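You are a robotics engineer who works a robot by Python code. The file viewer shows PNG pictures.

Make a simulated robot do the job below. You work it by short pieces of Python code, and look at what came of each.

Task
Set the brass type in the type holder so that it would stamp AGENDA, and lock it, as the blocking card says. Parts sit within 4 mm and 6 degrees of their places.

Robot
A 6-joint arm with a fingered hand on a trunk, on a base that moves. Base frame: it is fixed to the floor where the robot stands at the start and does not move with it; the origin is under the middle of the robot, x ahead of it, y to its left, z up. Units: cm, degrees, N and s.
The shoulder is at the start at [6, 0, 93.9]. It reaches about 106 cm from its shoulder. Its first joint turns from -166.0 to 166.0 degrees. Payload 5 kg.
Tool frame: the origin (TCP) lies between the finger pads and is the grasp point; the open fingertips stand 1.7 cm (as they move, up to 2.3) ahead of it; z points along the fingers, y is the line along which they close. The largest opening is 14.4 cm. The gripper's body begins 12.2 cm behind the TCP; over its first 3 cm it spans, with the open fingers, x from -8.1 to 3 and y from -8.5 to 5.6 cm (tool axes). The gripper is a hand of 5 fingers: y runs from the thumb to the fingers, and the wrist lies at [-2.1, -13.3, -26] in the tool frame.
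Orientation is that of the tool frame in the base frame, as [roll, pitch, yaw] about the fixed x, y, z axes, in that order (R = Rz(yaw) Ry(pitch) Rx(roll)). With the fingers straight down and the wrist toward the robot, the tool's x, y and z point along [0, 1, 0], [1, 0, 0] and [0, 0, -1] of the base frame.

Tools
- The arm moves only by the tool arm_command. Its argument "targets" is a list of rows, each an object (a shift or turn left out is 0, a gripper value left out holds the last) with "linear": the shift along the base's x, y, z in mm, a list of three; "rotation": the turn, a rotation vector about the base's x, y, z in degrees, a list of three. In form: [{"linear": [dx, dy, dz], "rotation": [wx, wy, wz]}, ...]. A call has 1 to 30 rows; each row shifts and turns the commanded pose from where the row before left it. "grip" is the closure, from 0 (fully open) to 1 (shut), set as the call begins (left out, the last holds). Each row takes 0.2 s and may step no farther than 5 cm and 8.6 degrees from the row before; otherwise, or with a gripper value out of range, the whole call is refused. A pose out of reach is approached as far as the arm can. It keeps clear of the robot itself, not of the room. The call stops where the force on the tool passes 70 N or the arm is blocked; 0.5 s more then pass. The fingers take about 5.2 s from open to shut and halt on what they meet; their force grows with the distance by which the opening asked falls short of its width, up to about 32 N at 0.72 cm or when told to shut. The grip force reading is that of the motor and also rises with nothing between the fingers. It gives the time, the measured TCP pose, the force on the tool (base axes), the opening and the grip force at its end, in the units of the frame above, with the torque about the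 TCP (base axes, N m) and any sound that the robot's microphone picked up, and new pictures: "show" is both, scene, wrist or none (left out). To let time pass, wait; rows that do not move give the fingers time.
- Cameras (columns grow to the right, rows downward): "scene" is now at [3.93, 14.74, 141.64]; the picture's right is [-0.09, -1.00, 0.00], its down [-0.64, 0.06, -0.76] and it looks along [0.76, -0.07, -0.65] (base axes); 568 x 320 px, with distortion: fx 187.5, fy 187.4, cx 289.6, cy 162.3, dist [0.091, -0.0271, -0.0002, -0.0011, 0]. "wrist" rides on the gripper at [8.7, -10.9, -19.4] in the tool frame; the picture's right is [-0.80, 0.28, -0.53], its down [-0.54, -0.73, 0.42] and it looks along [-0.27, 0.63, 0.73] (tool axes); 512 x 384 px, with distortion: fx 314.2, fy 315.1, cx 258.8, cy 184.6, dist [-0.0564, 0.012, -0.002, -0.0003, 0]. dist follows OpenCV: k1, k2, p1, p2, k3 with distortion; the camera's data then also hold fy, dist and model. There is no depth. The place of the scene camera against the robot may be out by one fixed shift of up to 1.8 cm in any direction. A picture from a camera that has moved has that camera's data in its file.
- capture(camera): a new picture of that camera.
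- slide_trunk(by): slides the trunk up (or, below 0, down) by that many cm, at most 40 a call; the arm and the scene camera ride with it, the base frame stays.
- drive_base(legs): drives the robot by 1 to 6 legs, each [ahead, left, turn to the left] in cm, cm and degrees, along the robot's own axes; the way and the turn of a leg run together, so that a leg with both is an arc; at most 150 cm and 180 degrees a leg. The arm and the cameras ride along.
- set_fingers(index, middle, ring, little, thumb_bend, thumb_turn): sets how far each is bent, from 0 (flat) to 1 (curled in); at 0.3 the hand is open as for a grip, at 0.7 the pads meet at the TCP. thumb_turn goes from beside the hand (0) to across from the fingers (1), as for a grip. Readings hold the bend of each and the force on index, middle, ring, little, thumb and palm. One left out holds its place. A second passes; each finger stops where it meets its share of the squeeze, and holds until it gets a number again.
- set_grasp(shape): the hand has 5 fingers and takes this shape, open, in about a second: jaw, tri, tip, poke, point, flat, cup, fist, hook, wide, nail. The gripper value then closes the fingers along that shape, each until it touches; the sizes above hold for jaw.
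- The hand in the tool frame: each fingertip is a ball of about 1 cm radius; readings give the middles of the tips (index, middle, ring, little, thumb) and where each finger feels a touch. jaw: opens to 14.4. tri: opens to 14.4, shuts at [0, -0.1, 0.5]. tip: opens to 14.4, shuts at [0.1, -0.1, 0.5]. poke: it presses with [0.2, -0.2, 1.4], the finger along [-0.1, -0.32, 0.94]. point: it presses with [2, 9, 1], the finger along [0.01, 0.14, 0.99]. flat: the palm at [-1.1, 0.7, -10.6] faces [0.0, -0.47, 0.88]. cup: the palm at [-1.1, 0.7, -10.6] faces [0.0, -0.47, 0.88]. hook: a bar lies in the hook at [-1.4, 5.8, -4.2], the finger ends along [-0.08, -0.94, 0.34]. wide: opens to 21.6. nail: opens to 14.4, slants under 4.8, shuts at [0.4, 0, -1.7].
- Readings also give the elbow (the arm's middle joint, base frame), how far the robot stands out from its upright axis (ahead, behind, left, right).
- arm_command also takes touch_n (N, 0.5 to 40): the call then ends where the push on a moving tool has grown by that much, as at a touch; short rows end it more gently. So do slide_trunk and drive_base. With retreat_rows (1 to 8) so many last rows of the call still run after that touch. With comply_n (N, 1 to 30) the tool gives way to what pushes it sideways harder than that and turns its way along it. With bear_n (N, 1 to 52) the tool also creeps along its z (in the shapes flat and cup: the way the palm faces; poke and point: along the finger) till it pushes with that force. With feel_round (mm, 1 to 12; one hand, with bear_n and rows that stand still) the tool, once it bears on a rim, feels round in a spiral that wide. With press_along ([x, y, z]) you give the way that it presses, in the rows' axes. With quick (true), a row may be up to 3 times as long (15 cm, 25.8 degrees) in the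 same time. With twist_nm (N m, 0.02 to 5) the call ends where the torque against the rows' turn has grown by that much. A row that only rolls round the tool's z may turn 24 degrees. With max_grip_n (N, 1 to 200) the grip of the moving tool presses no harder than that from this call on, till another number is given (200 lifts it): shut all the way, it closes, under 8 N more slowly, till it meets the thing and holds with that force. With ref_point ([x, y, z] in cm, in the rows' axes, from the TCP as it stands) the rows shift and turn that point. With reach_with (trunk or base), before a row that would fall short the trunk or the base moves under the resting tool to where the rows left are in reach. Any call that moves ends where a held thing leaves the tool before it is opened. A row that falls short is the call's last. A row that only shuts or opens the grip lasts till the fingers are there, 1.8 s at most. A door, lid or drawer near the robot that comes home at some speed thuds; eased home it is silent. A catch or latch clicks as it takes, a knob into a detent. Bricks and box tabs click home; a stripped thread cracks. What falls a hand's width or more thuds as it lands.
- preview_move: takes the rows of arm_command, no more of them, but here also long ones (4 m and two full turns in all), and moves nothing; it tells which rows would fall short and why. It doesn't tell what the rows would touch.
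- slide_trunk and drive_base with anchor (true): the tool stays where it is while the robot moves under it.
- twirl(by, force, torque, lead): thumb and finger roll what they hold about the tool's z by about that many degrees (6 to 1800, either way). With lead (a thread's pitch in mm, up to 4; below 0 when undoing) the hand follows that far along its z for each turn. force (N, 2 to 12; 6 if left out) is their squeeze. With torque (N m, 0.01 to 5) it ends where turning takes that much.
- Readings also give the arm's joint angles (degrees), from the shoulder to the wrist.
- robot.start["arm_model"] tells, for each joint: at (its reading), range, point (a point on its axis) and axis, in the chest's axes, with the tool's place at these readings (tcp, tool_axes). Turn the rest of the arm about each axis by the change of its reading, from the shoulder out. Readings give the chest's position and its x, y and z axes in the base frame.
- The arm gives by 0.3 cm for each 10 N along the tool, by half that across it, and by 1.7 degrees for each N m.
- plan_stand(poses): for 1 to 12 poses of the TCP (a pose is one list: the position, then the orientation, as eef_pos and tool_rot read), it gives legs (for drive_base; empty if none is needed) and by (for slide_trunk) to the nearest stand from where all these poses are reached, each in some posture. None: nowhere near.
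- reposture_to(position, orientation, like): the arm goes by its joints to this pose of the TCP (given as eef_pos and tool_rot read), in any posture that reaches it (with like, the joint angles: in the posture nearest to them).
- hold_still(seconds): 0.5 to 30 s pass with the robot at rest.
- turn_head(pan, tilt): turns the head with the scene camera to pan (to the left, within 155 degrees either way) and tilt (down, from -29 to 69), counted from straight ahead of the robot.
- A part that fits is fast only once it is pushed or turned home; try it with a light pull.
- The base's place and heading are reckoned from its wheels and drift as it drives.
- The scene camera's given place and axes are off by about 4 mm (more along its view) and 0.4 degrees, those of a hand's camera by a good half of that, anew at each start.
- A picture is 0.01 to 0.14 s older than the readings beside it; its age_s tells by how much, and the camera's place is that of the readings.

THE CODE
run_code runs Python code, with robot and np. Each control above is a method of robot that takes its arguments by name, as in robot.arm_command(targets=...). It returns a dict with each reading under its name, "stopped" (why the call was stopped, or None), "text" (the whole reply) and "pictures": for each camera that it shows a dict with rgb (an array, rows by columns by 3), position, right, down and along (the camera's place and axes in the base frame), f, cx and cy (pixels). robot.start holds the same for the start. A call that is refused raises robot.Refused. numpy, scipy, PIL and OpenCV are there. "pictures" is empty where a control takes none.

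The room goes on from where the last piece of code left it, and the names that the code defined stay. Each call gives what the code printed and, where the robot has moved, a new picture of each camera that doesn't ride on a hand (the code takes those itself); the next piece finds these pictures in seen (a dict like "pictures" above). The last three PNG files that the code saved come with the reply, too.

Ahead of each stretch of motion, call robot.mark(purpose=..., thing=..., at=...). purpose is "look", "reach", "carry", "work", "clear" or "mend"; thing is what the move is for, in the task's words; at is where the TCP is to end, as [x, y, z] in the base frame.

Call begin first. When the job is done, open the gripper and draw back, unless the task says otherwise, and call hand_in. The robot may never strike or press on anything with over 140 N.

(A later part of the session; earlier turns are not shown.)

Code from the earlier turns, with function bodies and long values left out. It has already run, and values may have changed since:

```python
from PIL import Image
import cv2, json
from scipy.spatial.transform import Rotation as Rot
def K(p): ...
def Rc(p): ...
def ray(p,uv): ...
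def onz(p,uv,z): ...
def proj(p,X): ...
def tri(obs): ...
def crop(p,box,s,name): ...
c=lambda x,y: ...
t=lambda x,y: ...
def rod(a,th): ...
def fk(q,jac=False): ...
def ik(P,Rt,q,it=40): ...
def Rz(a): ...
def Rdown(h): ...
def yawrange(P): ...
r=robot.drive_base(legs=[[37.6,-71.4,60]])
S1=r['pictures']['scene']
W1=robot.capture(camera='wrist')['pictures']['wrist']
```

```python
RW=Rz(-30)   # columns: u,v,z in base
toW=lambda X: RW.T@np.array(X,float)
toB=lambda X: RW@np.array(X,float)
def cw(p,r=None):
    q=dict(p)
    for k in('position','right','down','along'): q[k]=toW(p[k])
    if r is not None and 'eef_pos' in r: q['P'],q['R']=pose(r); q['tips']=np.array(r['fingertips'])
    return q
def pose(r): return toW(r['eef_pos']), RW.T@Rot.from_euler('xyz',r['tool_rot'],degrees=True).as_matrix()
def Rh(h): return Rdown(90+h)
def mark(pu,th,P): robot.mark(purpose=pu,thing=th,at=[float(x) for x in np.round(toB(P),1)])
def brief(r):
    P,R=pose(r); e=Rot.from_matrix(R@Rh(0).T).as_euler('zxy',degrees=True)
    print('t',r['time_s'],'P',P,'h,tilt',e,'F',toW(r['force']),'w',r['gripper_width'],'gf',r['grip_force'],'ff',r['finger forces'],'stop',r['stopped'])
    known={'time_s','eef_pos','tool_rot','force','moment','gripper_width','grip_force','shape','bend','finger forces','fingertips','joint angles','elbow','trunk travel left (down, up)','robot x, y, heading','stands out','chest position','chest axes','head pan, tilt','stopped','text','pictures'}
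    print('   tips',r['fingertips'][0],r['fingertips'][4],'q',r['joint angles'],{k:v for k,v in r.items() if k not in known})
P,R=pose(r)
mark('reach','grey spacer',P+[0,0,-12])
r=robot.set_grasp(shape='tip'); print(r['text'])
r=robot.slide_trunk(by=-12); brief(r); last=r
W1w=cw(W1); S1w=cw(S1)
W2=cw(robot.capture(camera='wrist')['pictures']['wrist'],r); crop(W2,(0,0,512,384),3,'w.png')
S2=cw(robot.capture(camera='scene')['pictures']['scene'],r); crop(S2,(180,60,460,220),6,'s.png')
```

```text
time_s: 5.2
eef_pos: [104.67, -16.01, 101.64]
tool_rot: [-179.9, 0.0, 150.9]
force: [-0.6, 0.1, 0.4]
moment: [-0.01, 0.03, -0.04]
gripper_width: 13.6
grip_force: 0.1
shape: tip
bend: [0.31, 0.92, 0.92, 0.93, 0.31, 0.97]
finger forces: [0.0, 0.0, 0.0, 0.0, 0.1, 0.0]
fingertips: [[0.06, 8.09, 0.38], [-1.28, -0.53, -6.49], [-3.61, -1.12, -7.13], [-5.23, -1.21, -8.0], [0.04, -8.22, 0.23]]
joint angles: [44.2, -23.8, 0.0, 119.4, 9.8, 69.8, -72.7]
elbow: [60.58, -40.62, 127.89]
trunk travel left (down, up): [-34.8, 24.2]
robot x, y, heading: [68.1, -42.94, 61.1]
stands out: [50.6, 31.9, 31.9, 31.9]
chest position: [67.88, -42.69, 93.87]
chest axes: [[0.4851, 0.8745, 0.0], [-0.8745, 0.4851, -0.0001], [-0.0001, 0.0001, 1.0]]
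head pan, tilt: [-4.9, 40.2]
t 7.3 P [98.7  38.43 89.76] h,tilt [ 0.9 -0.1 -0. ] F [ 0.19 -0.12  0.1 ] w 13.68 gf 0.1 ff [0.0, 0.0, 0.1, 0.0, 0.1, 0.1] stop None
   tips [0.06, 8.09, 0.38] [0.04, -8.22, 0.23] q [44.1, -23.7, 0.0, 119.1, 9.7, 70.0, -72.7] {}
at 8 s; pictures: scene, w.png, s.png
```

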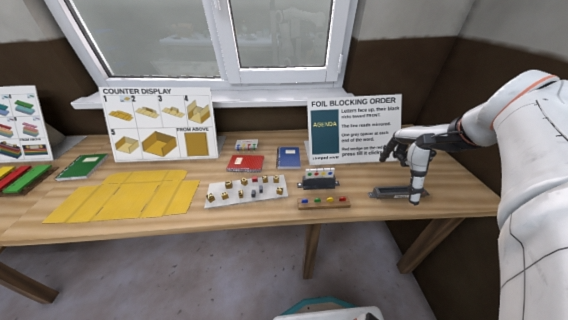

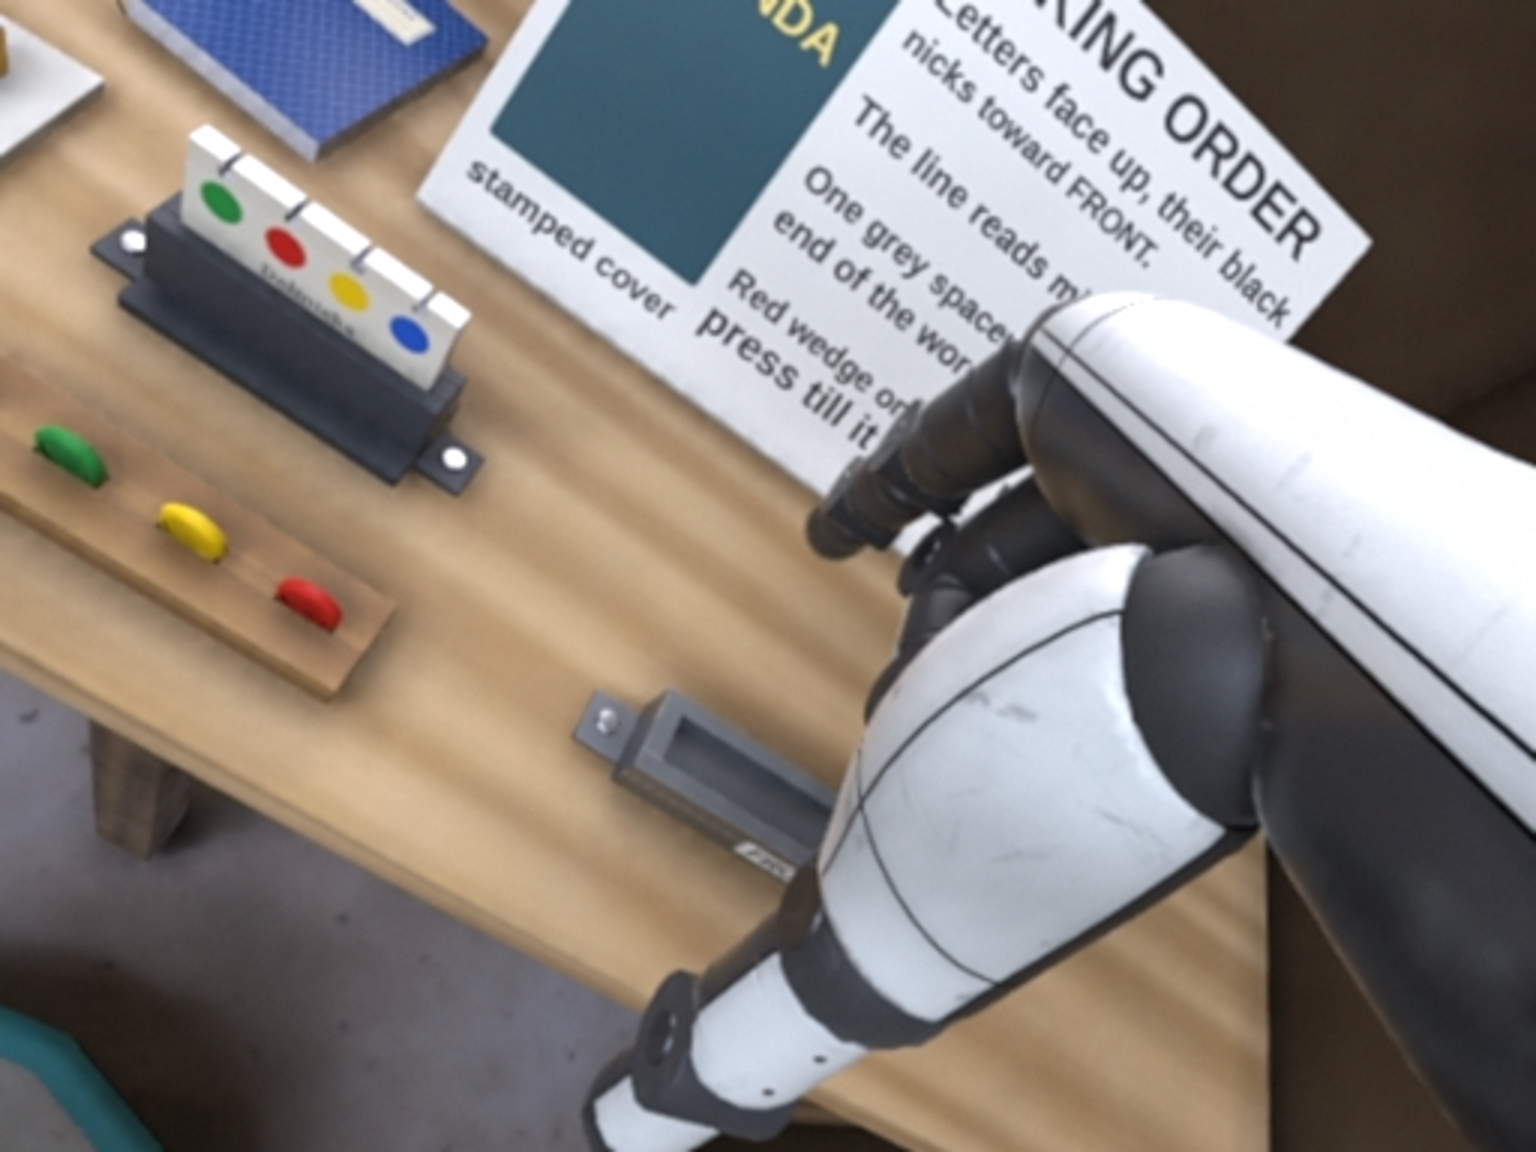

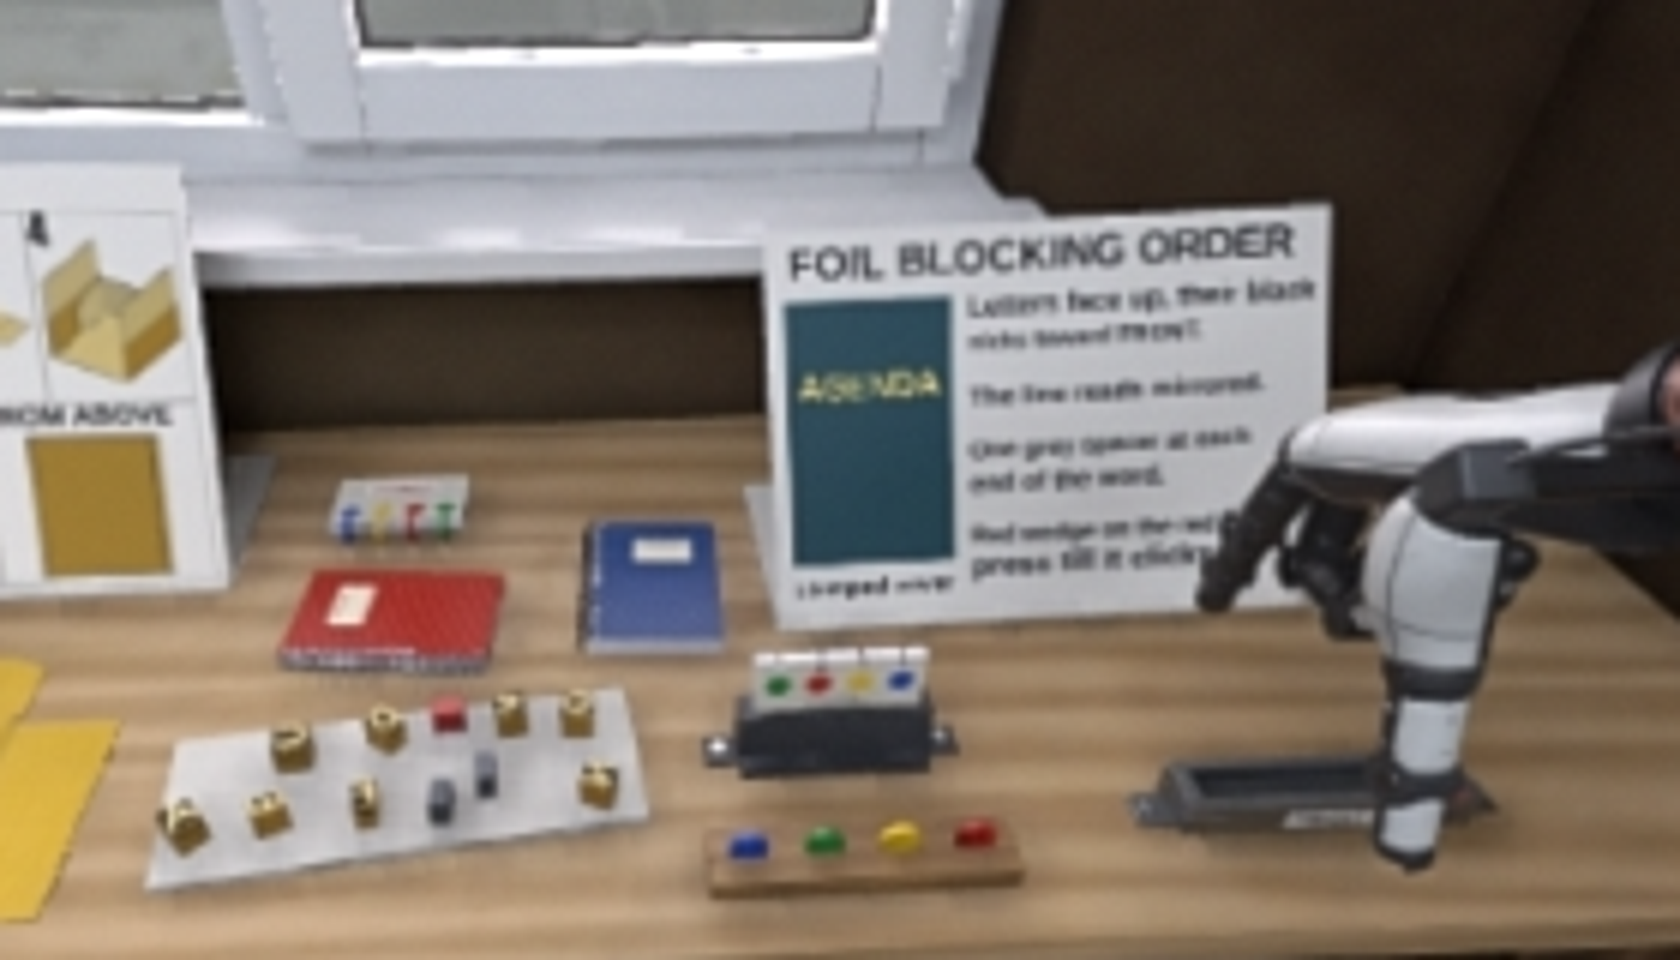

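```python
CAMP=W2['R'].T@(W2['position']-W2['P']); CAMR=Rc(W2)@W2['R']
print(CAMP,CAMR)
def vcam(P,R):
    q=dict(W2); q['position']=np.array(P)+R@CAMP; M=CAMR@R.T; q['right'],q['down'],q['along']=M; return q
g=lambda x,y:(180+x/6-.5,60+y/6-.5)
rough={n:onz(S2,g(*uv),76.4) for n,uv in dict(a=(184,827),b=(268,815),c=(292,749),E=(365,803),D=(384,728),red=(448,713),A=(510,713),G=(577,713),N=(598,786),s1=(441,802),s2=(486,776)).items()}
for n,v in rough.items(): print(n,v)
for P_ in([66,43,88],[62,45,87],[58,47,85],[55,49,83]):
    print(P_,{n:proj(vcam(P_,Rh(0)),v)[0].round() for n,v in rough.items()})
from scipy.interpolate import PchipInterpolator
def path(P0,R0,wps,vmax=4.0,wmax=7.5,minn=2,ease=True):
    """wps: list of (P,R). corner-rounded polyline, eased at both ends"""
    Ps=[np.array(P0,float)]+[np.array(w[0],float) for w in wps]; Rs=[R0]+[w[1] for w in wps]
    rv=[Rot.from_matrix(Rs[i+1]@Rs[i].T).as_rotvec() for i in range(len(wps))]
    L=np.array([max(np.linalg.norm(Ps[i+1]-Ps[i])/vmax,np.degrees(np.linalg.norm(rv[i]))/wmax,1e-6) for i in range(len(wps))])
    C=np.r_[0,np.cumsum(L)]; T=C[-1]
    n=max(minn,1)
    while True:
        wt=np.array([min(1,(i+1)/3,(n-i)/3.5) if ease else 1 for i in range(n)])
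        if wt.sum()>=T: break
        n+=1
    ss=np.cumsum(wt)/wt.sum()*T; out=[]
    for x in ss:
        i=min(np.searchsorted(C,x,'right')-1,len(L)-1); a=(x-C[i])/L[i]
        out.append([Ps[i]+a*(Ps[i+1]-Ps[i]),Rot.from_rotvec(rv[i]*a).as_matrix()@Rs[i]])
    if len(wps)>1:
        Q=np.array([Ps[0]]+[o[0] for o in out])
        for k in range(1,len(Q)-1): out[k-1][0]=.2*Q[k-1]+.6*Q[k]+.2*Q[k+1]
    return out
def rows_of(P0,R0,pts):
    rows=[]
    for P,R in pts:
        rows.append({'linear':[round(float(x),3) for x in toB(P-P0)*10],'rotation':[round(float(x),3) for x in toB(Rot.from_matrix(R@R0.T).as_rotvec(degrees=True))]}); P0,R0=P,R
    return rows
PICS=[]
def snap(name='w.png',s=3):
    p=cw(robot.capture(camera='wrist')['pictures']['wrist'],last); PICS.append(p)
    if name: crop(p,(0,0,512,384),s,name)
    print('pic',len(PICS)-1); return p
def go(wps,vmax=4.0,wmax=7.5,minn=2,ease=True,extra=0,**kw):
    global last
    P0,R0=pose(last); rows=rows_of(P0,R0,path(P0,R0,wps,vmax,wmax,minn,ease))+[{}]*extra
    assert len(rows)<=30,len(rows)
    last=robot.arm_command(targets=rows,**kw); brief(last); return last
```

```text
[  8.67 -10.82 -19.42] [[-0.8   0.28 -0.53]
 [-0.54 -0.73  0.42]
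 [-0.27  0.63  0.73]]
a [40.32 46.03 76.4 ]
b [44.99 46.55 76.4 ]
c [45.41 51.89 76.4 ]
E [50.59 47.03 76.4 ]
D [50.97 53.33 76.4 ]
red [54.99 54.41 76.4 ]
A [59.07 54.12 76.4 ]
G [63.5 53.8 76.4]
N [64.73 47.34 76.4 ]
s1 [55.16 46.76 76.4 ]
s2 [57.77 48.66 76.4 ]
[66, 43, 88] {'a': array([-35., 115.]), 'b': array([ 19., 141.]), 'c': array([ 62., 111.]), 'E': array([ 78., 171.]), 'D': array([117., 133.]), 'red': array([154., 148.]), 'A': array([183., 169.]), 'G': array([213., 191.]), 'N': array([200., 241.]), 's1': array([118., 198.]), 's2': array([150., 198.])}
[62, 45, 87] {'a': array([-10., 150.]), 'b': array([ 45., 176.]), 'c': array([ 86., 140.]), 'E': array([105., 205.]), 'D': array([142., 162.]), 'red': array([179., 175.]), 'A': array([208., 197.]), 'G': array([239., 219.]), 'N': array([228., 273.]), 's1': array([146., 232.]), 's2': array([177., 230.])}
[58, 47, 85] {'a': array([ 16., 182.]), 'b': array([ 74., 208.]), 'c': array([114., 167.]), 'E': array([136., 237.]), 'D': array([172., 188.]), 'red': array([209., 201.]), 'A': array([239., 223.]), 'G': array([270., 245.]), 'N': array([263., 304.]), 's1': array([179., 265.]), 's2': array([211., 260.])}
[55, 49, 83] {'a': array([ 34., 213.]), 'b': array([ 96., 239.]), 'c': array([137., 191.]), 'E': array([162., 268.]), 'D': array([197., 212.]), 'red': array([235., 224.]), 'A': array([266., 246.]), 'G': array([298., 269.]), 'N': array([294., 335.]), 's1': array([207., 296.]), 's2': array([239., 290.])}
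at 8 s; pictures: none, as the robot has not moved
```

```python
mark('reach','grey spacer',[62,45,87])
go([([62,45,87],Rh(0))],grip=0.70)
p=snap()
```

```text
t 9.4 P [97.65 38.6  89.62] h,tilt [ 0.9 -0.2 -0. ] F [-0.27 -0.73  0.3 ] w 9.38 gf 0.0 ff [0.0, 0.0, 0.0, 0.0, 0.0, 0.0] stop None
   tips [0.01, 5.19, 0.57] [0.0, -6.23, 0.45] q [42.5, -24.7, 0.0, 120.1, 9.2, 69.1, -70.7] {'out of reach, approached as far as the arm can': "row 2 (row 2: the arm would meet the robot's body; short by 2.6 cm and 0.0 degrees)", "joints allow a turn about the tool's z of": [0.0, -80.0]}
pic 0
at 10 s; pictures: scene, w.png
```

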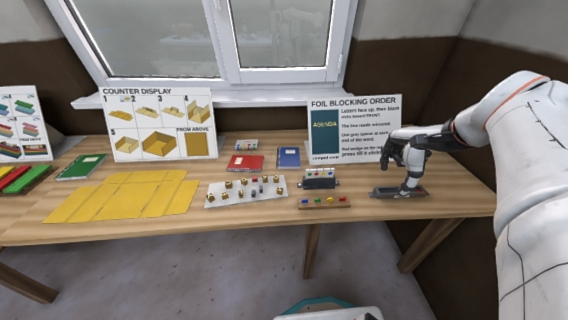

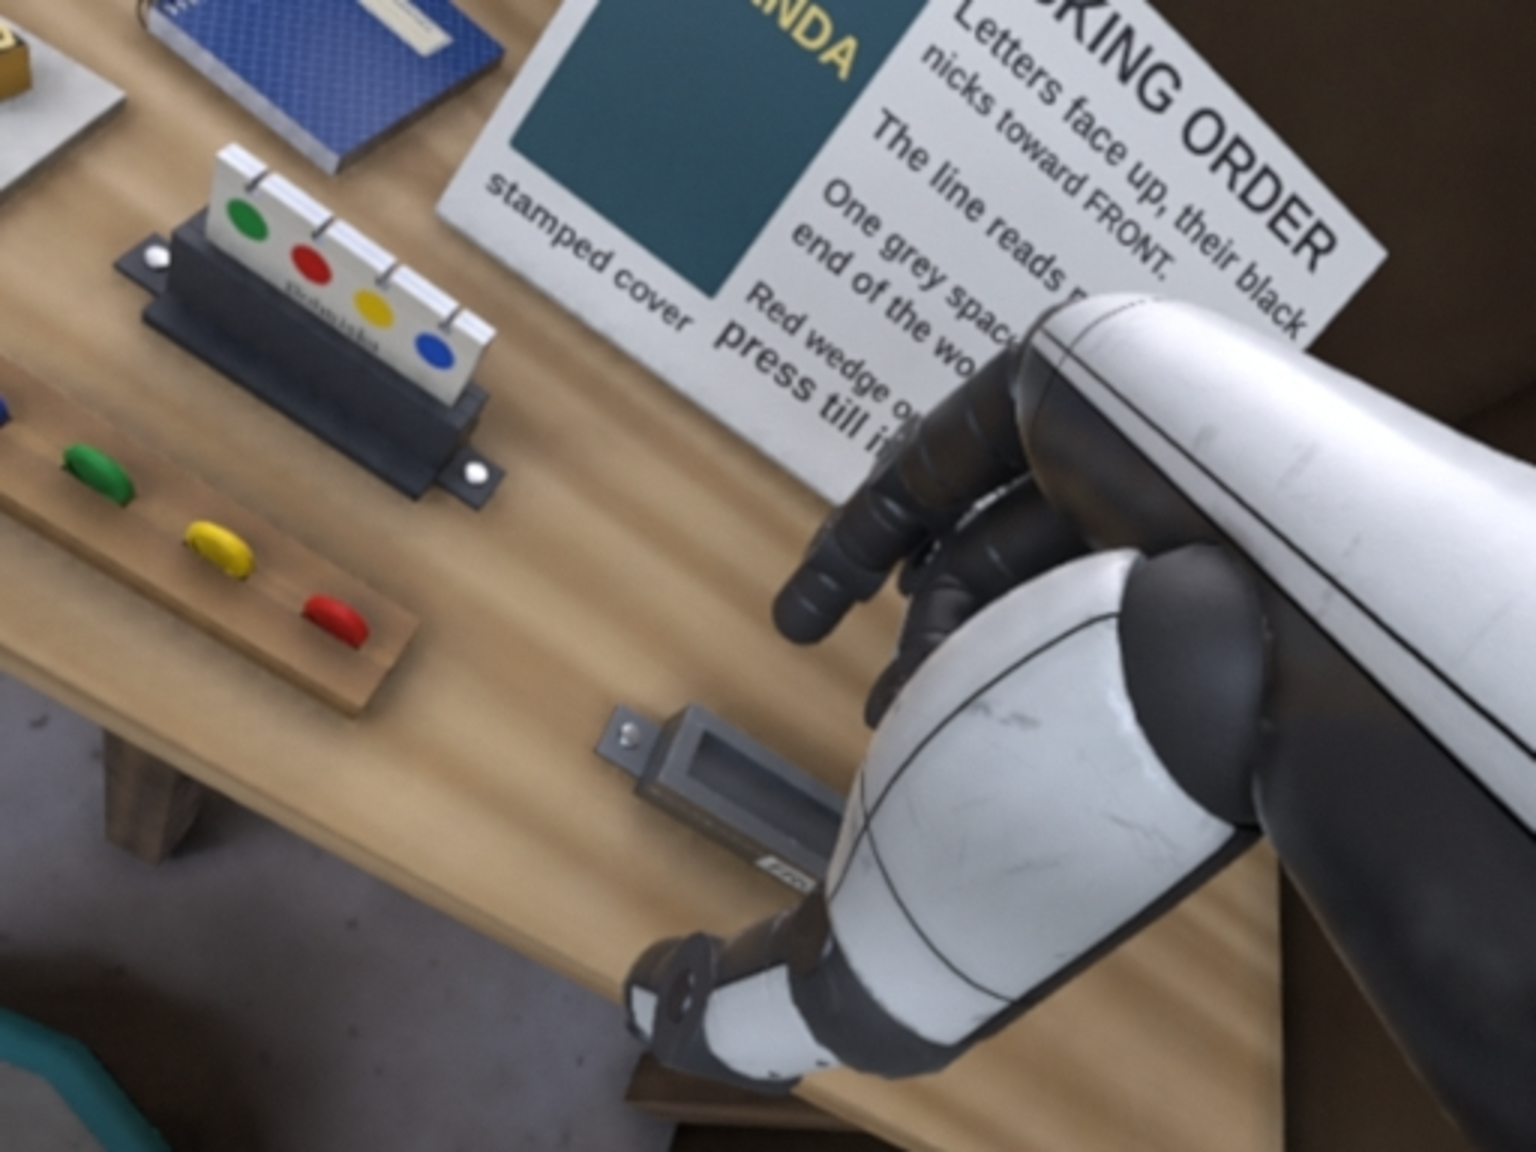

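```python
def prev(wps,verbose=True):
    P0,R0=pose(last); rows=rows_of(P0,R0,[(np.array(P,float),R) for P,R in wps])
    x=robot.preview_move(targets=rows)
    if verbose: print(x['text'])
    return x
for v in(43,45,47,49,52):
    print(v); x=prev([([96,v,89],Rh(0)),([88,v,89],Rh(0)),([80,v,89],Rh(0)),([70,v,88],Rh(0)),([62,45,87],Rh(0))])
print({k:v for k,v in x.items() if k!='text'})
```

```text
43
would fall short: row 2, 3, 4, 5 (row 2: the arm would meet the robot's body; short by 2.7 cm and 0.0 degrees; another posture of the arm reaches the last pose; with reach_with the robot looks for a place from which the rows are in reach)
fingertips at the last pose, as now bent (base frame): [[77.8, 10.9, 86.5], [77.1, 6.9, 93.8], [78.7, 5.4, 94.9], [80.1, 4.4, 95.9], [74.3, 4.8, 86.6]]
45
would fall short: row 3, 4, 5 (row 3: the arm would meet the robot's body; short by 5.4 cm and 0.0 degrees; another posture of the arm reaches the last pose; with reach_with the robot looks for a place from which the rows are in reach)
fingertips at the last pose, as now bent (base frame): [[77.8, 10.9, 86.5], [77.1, 6.9, 93.8], [78.7, 5.4, 94.9], [80.1, 4.4, 95.9], [74.3, 4.8, 86.6]]
47
every row is in reach
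fingertips at the last pose, as now bent (base frame): [[77.8, 10.9, 86.5], [77.1, 6.9, 93.8], [78.7, 5.4, 94.9], [80.1, 4.4, 95.9], [74.3, 4.8, 86.6]]
49
every row is in reach
fingertips at the last pose, as now bent (base frame): [[77.8, 10.9, 86.5], [77.1, 6.9, 93.8], [78.7, 5.4, 94.9], [80.1, 4.4, 95.9], [74.3, 4.8, 86.6]]
52
every row is in reach
fingertips at the last pose, as now bent (base frame): [[77.8, 10.9, 86.5], [77.1, 6.9, 93.8], [78.7, 5.4, 94.9], [80.1, 4.4, 95.9], [74.3, 4.8, 86.6]]
{'stopped': None, 'every row is in reach': '', 'fingertips at the last pose, as now bent (base frame)': [[77.8, 10.9, 86.5], [77.1, 6.9, 93.8], [78.7, 5.4, 94.9], [80.1, 4.4, 95.9], [74.3, 4.8, 86.6]], 'pictures': {}}
at 10 s; pictures: scene
```

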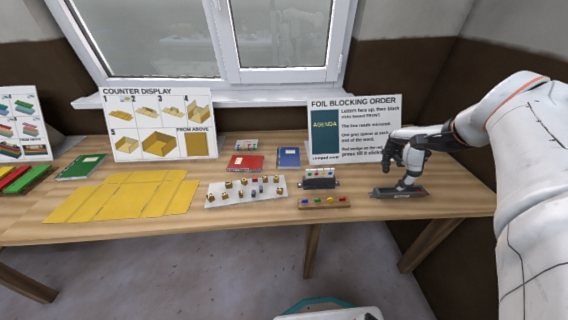

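```python
print('device top',tri([(W1w,t(181,335)),(W2,t(205,125))]),tri([(W1w,t(394,472)),(W2,t(471,314))]))
def go(wps,vmax=4.0,wmax=7.5,minn=2,ease=True,extra=0,check=True,**kw):
    global last
    P0,R0=pose(last); rows=rows_of(P0,R0,path(P0,R0,wps,vmax,wmax,minn,ease))
    assert len(rows)+extra<=30,len(rows)
    if check:
        x=robot.preview_move(targets=rows)
        assert 'every row is in reach' in x, x['text']
    last=robot.arm_command(targets=rows+[{'linear':[0,0,0]}]*extra,**kw); brief(last); return last
go([([92,47,89],Rh(0)),([82,49.5,88.5],Rh(0)),([72,48.5,88],Rh(0)),([62,46,87],Rh(0))],grip=0.70)
p=snap()
```

```text
device top (array([74.92, 51.48, 82.46]), [array([0.1, 0. ]), array([-0.1, -0. ])]) (array([85.22, 51.92, 81.98]), [array([0.3, 0.1]), array([-0.3, -0.2])])
t 13.2 P [62.04 46.01 86.92] h,tilt [-0.1  0.2 -0.4] F [-0.03 -0.94  0.  ] w 4.1 gf 0.1 ff [0.0, 0.1, 0.1, 0.0, 0.0, 0.0] stop None
   tips [0.03, 3.1, 0.59] [-0.03, -3.24, 0.36] q [-27.4, -18.2, 0.0, 118.8, -38.1, 56.3, 24.2] {"joints allow a turn about the tool's z of": [120.0, -130.0]}
pic 1
at 13 s; pictures: scene, w.png
```

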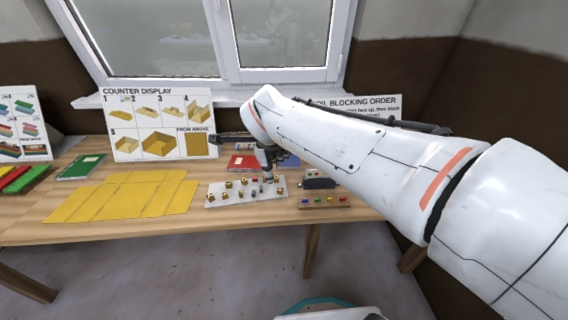

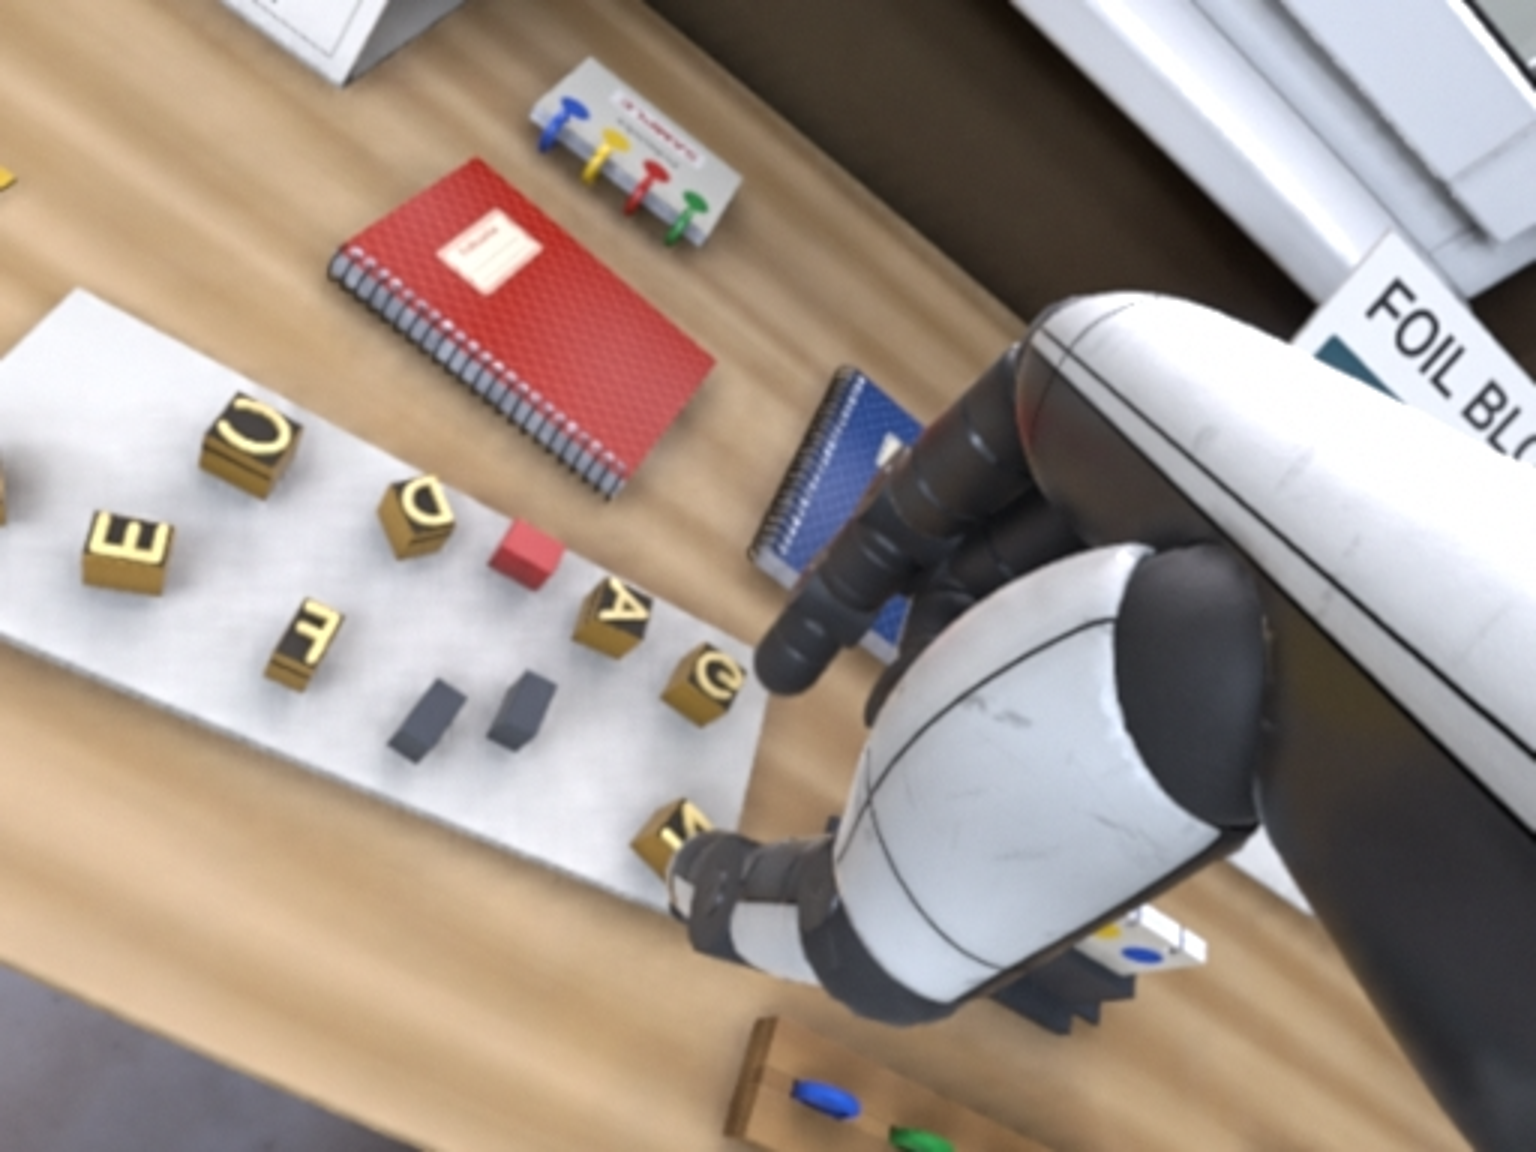

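```python
from PIL import ImageDraw
def avg(n=8,cam='wrist'):
    ps=[robot.capture(camera=cam)['pictures'][cam] for _ in range(n)]
    p=cw(ps[-1],last); p['rgb']=np.mean([q['rgb'] for q in ps],0).round().astype(np.uint8); return p
def top(p,u0,u1,v0,v1,z,s,name=None,grid=1):
    U,V=np.meshgrid(np.arange(u0,u1,1/s)+.5/s,np.arange(v1,v0,-1/s)-.5/s)
    uv=proj(p,np.c_[U.ravel(),V.ravel(),np.full(U.size,z)]).reshape(*U.shape,2).astype(np.float32)
    im=Image.fromarray(cv2.remap(p['rgb'],uv[...,0],uv[...,1],cv2.INTER_CUBIC)); d=ImageDraw.Draw(im)
    if grid:
        for u in np.arange(np.ceil(u0),u1,grid):
            d.text(((u-u0)*s+2,0),'%g'%u,fill=(0,0,255))
            for v in np.arange(np.ceil(v0),v1,grid): x,y=(u-u0)*s,(v1-v)*s; d.ellipse((x-1,y-1,x+1,y+1),fill=(0,255,255))
        for v in np.arange(np.ceil(v0),v1,grid): d.text((0,(v1-v)*s),'%g'%v,fill=(0,0,255))
    if name: im.save(name)
    return im
p=PICS[1]
top(p,39,68,43,58,77.3,55,'c.png')
crop(p,(15,120,185,260),9,'s.png'); crop(p,(115,150,265,305),9,'w.png')
```

```text
at 13 s; pictures: c.png, s.png, w.png
```

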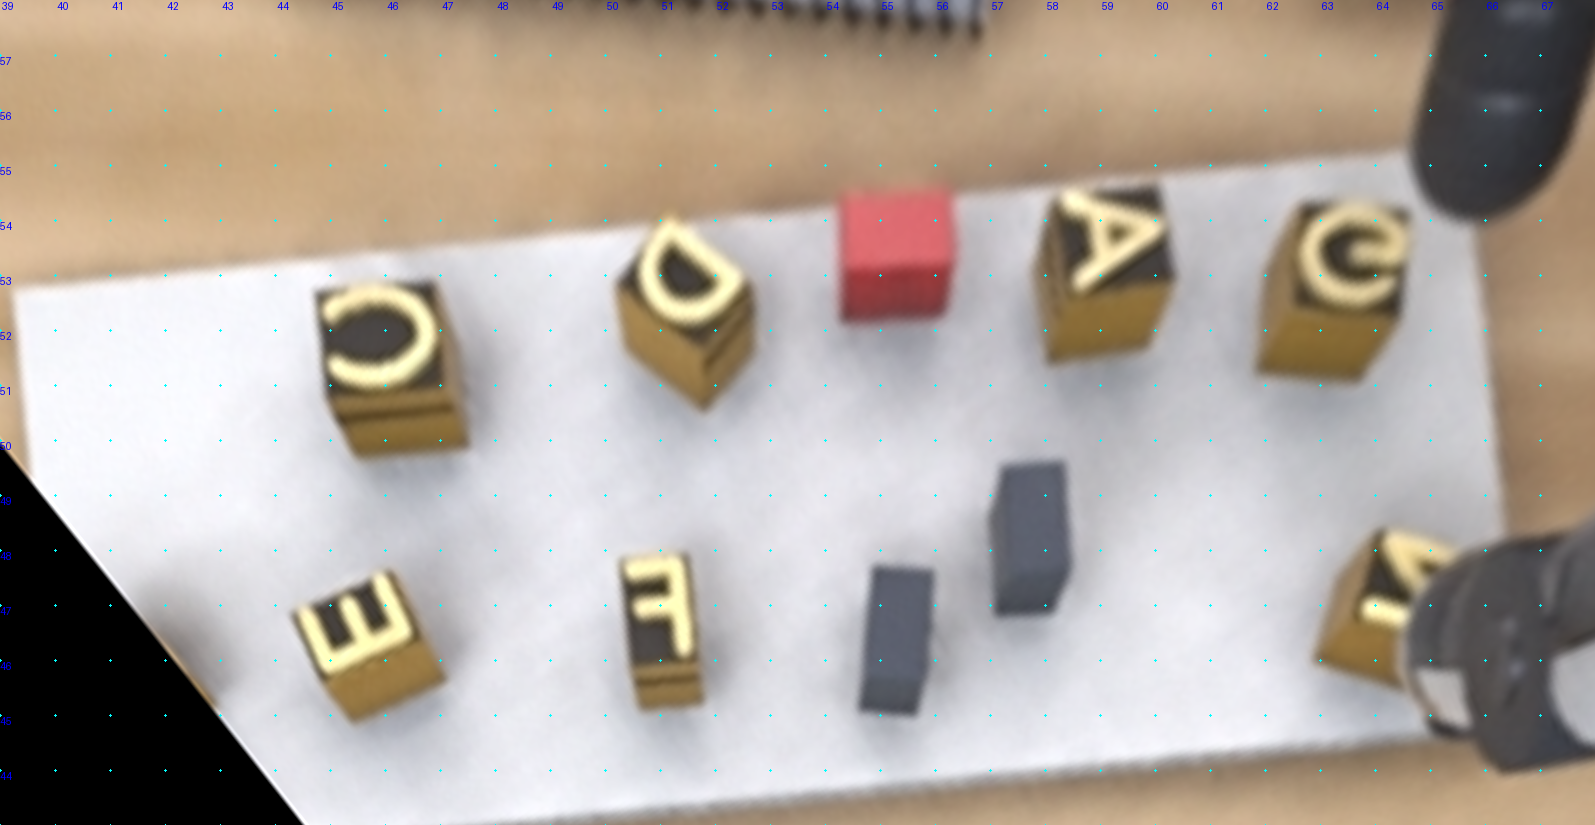

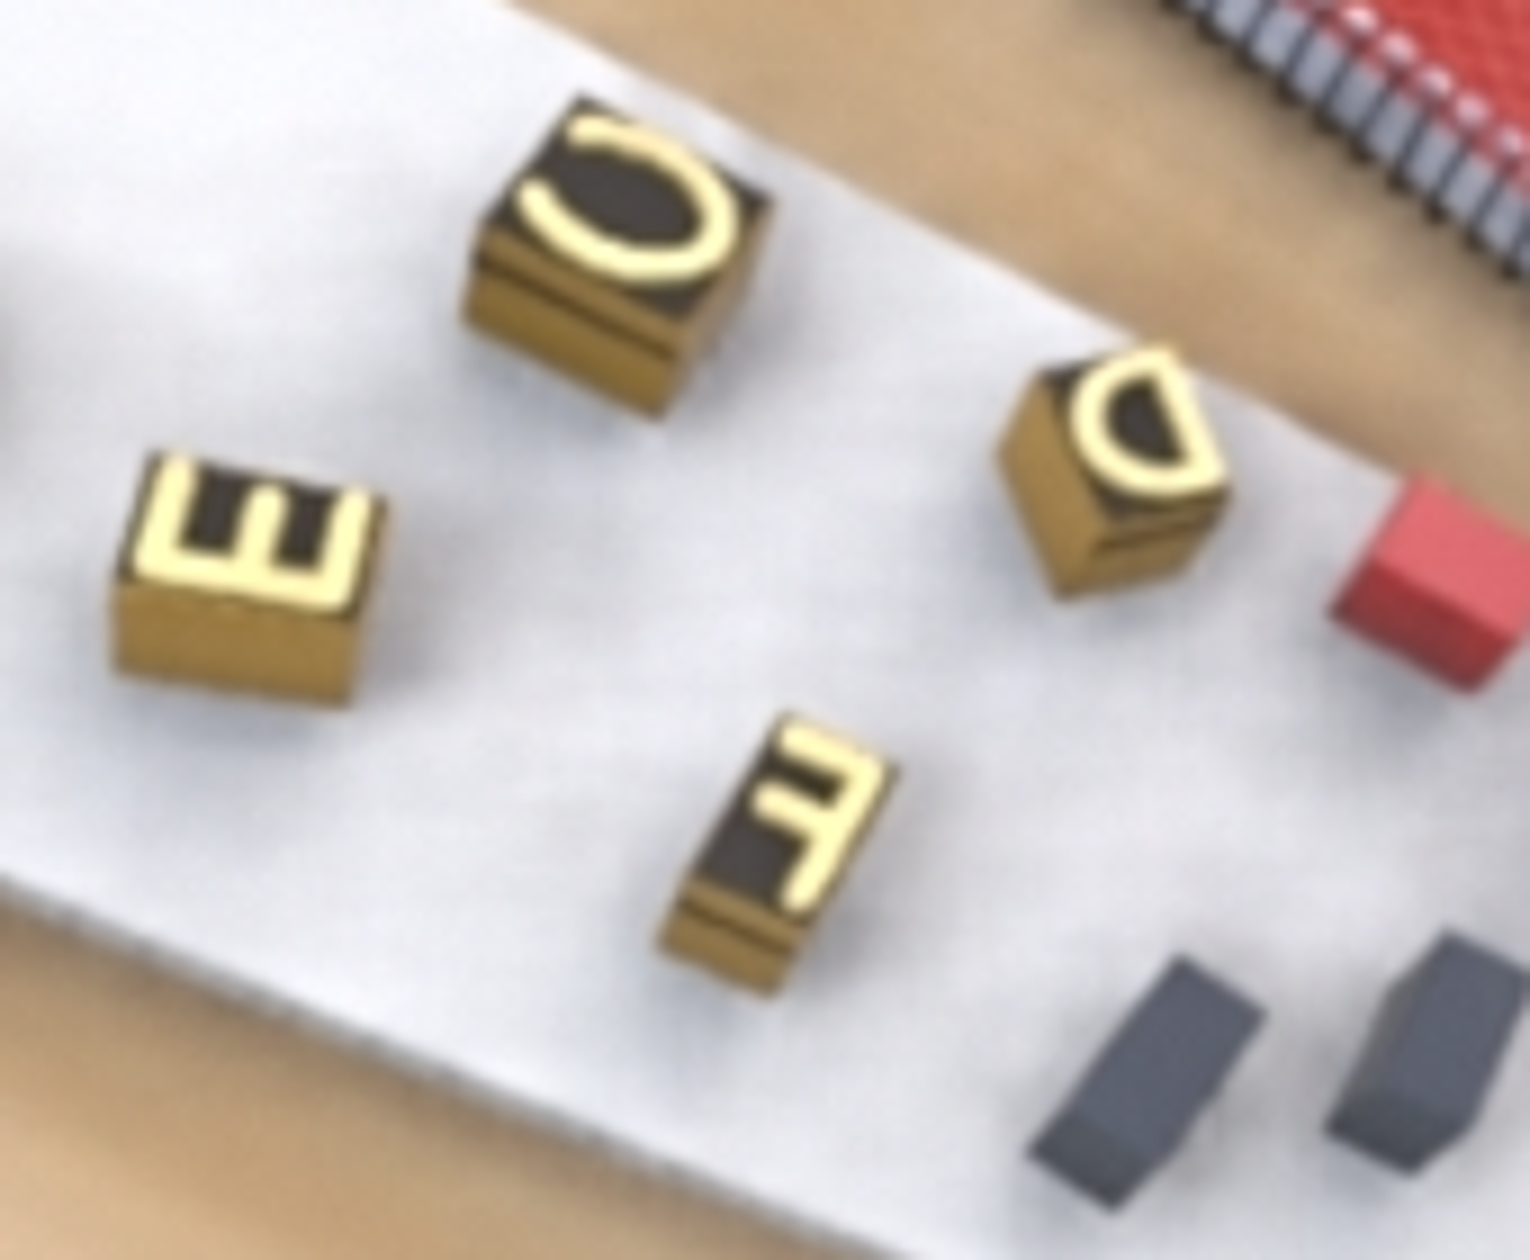

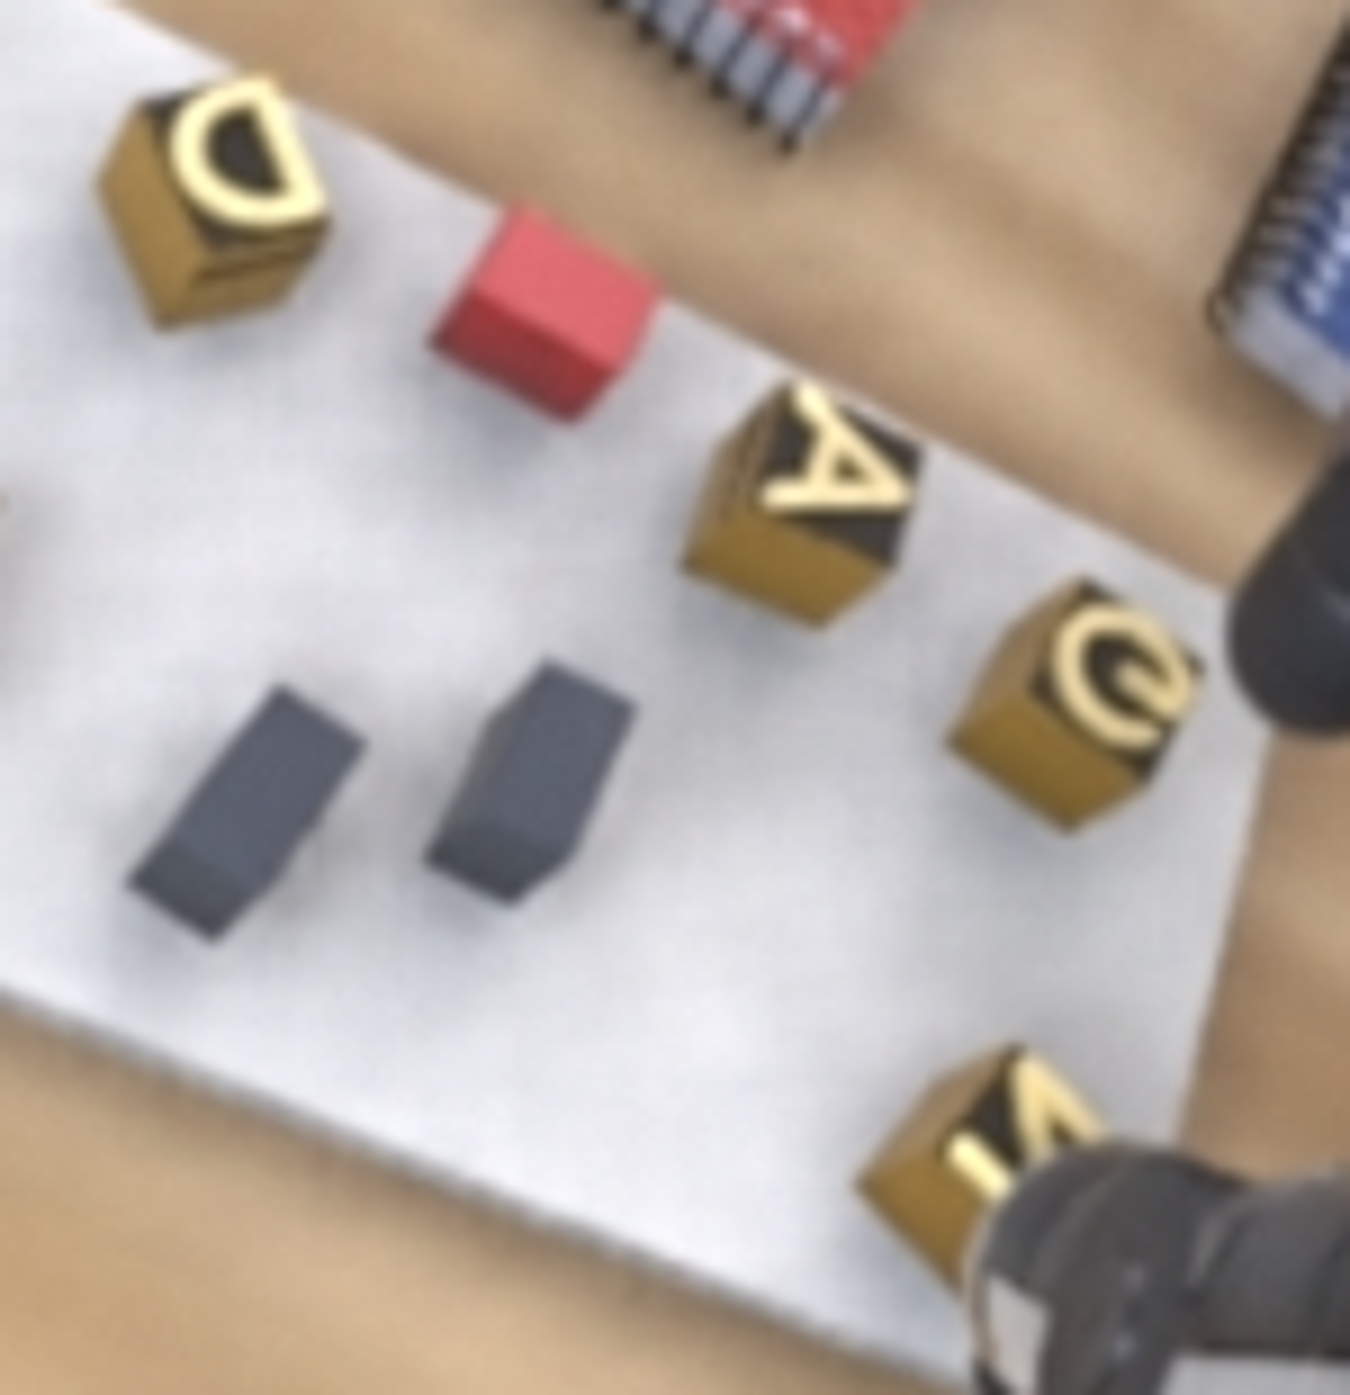

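```python
PICS[1]=avg()
mark('reach','grey spacer',[55.35,46.7,81])
go([([55.35,46.7,81],Rh(-4))],grip=0.74)
def snap(name='w.png',s=3,n=6):
    p=avg(n); PICS.append(p)
    if name: crop(p,(0,0,512,384),s,name)
    print('pic',len(PICS)-1); return p
p=snap()
top(p,38,67,43,58,77.3,55,'c.png')
```

```text
t 15.5 P [55.25 46.88 81.28] h,tilt [-3.7   0.13  0.39] F [ 0.73 -0.27 -1.  ] w 3.69 gf 0.1 ff [0.0, 0.0, 0.0, 0.1, 0.1, 0.0] stop None
   tips [0.02, 2.99, 0.58] [0.02, -2.94, 0.39] q [-36.4, -9.0, 0.0, 118.6, -47.2, 53.3, 45.5] {"joints allow a turn about the tool's z of": [190.0, -30.0]}
pic 2
at 15 s; pictures: scene, w.png, c.png
```

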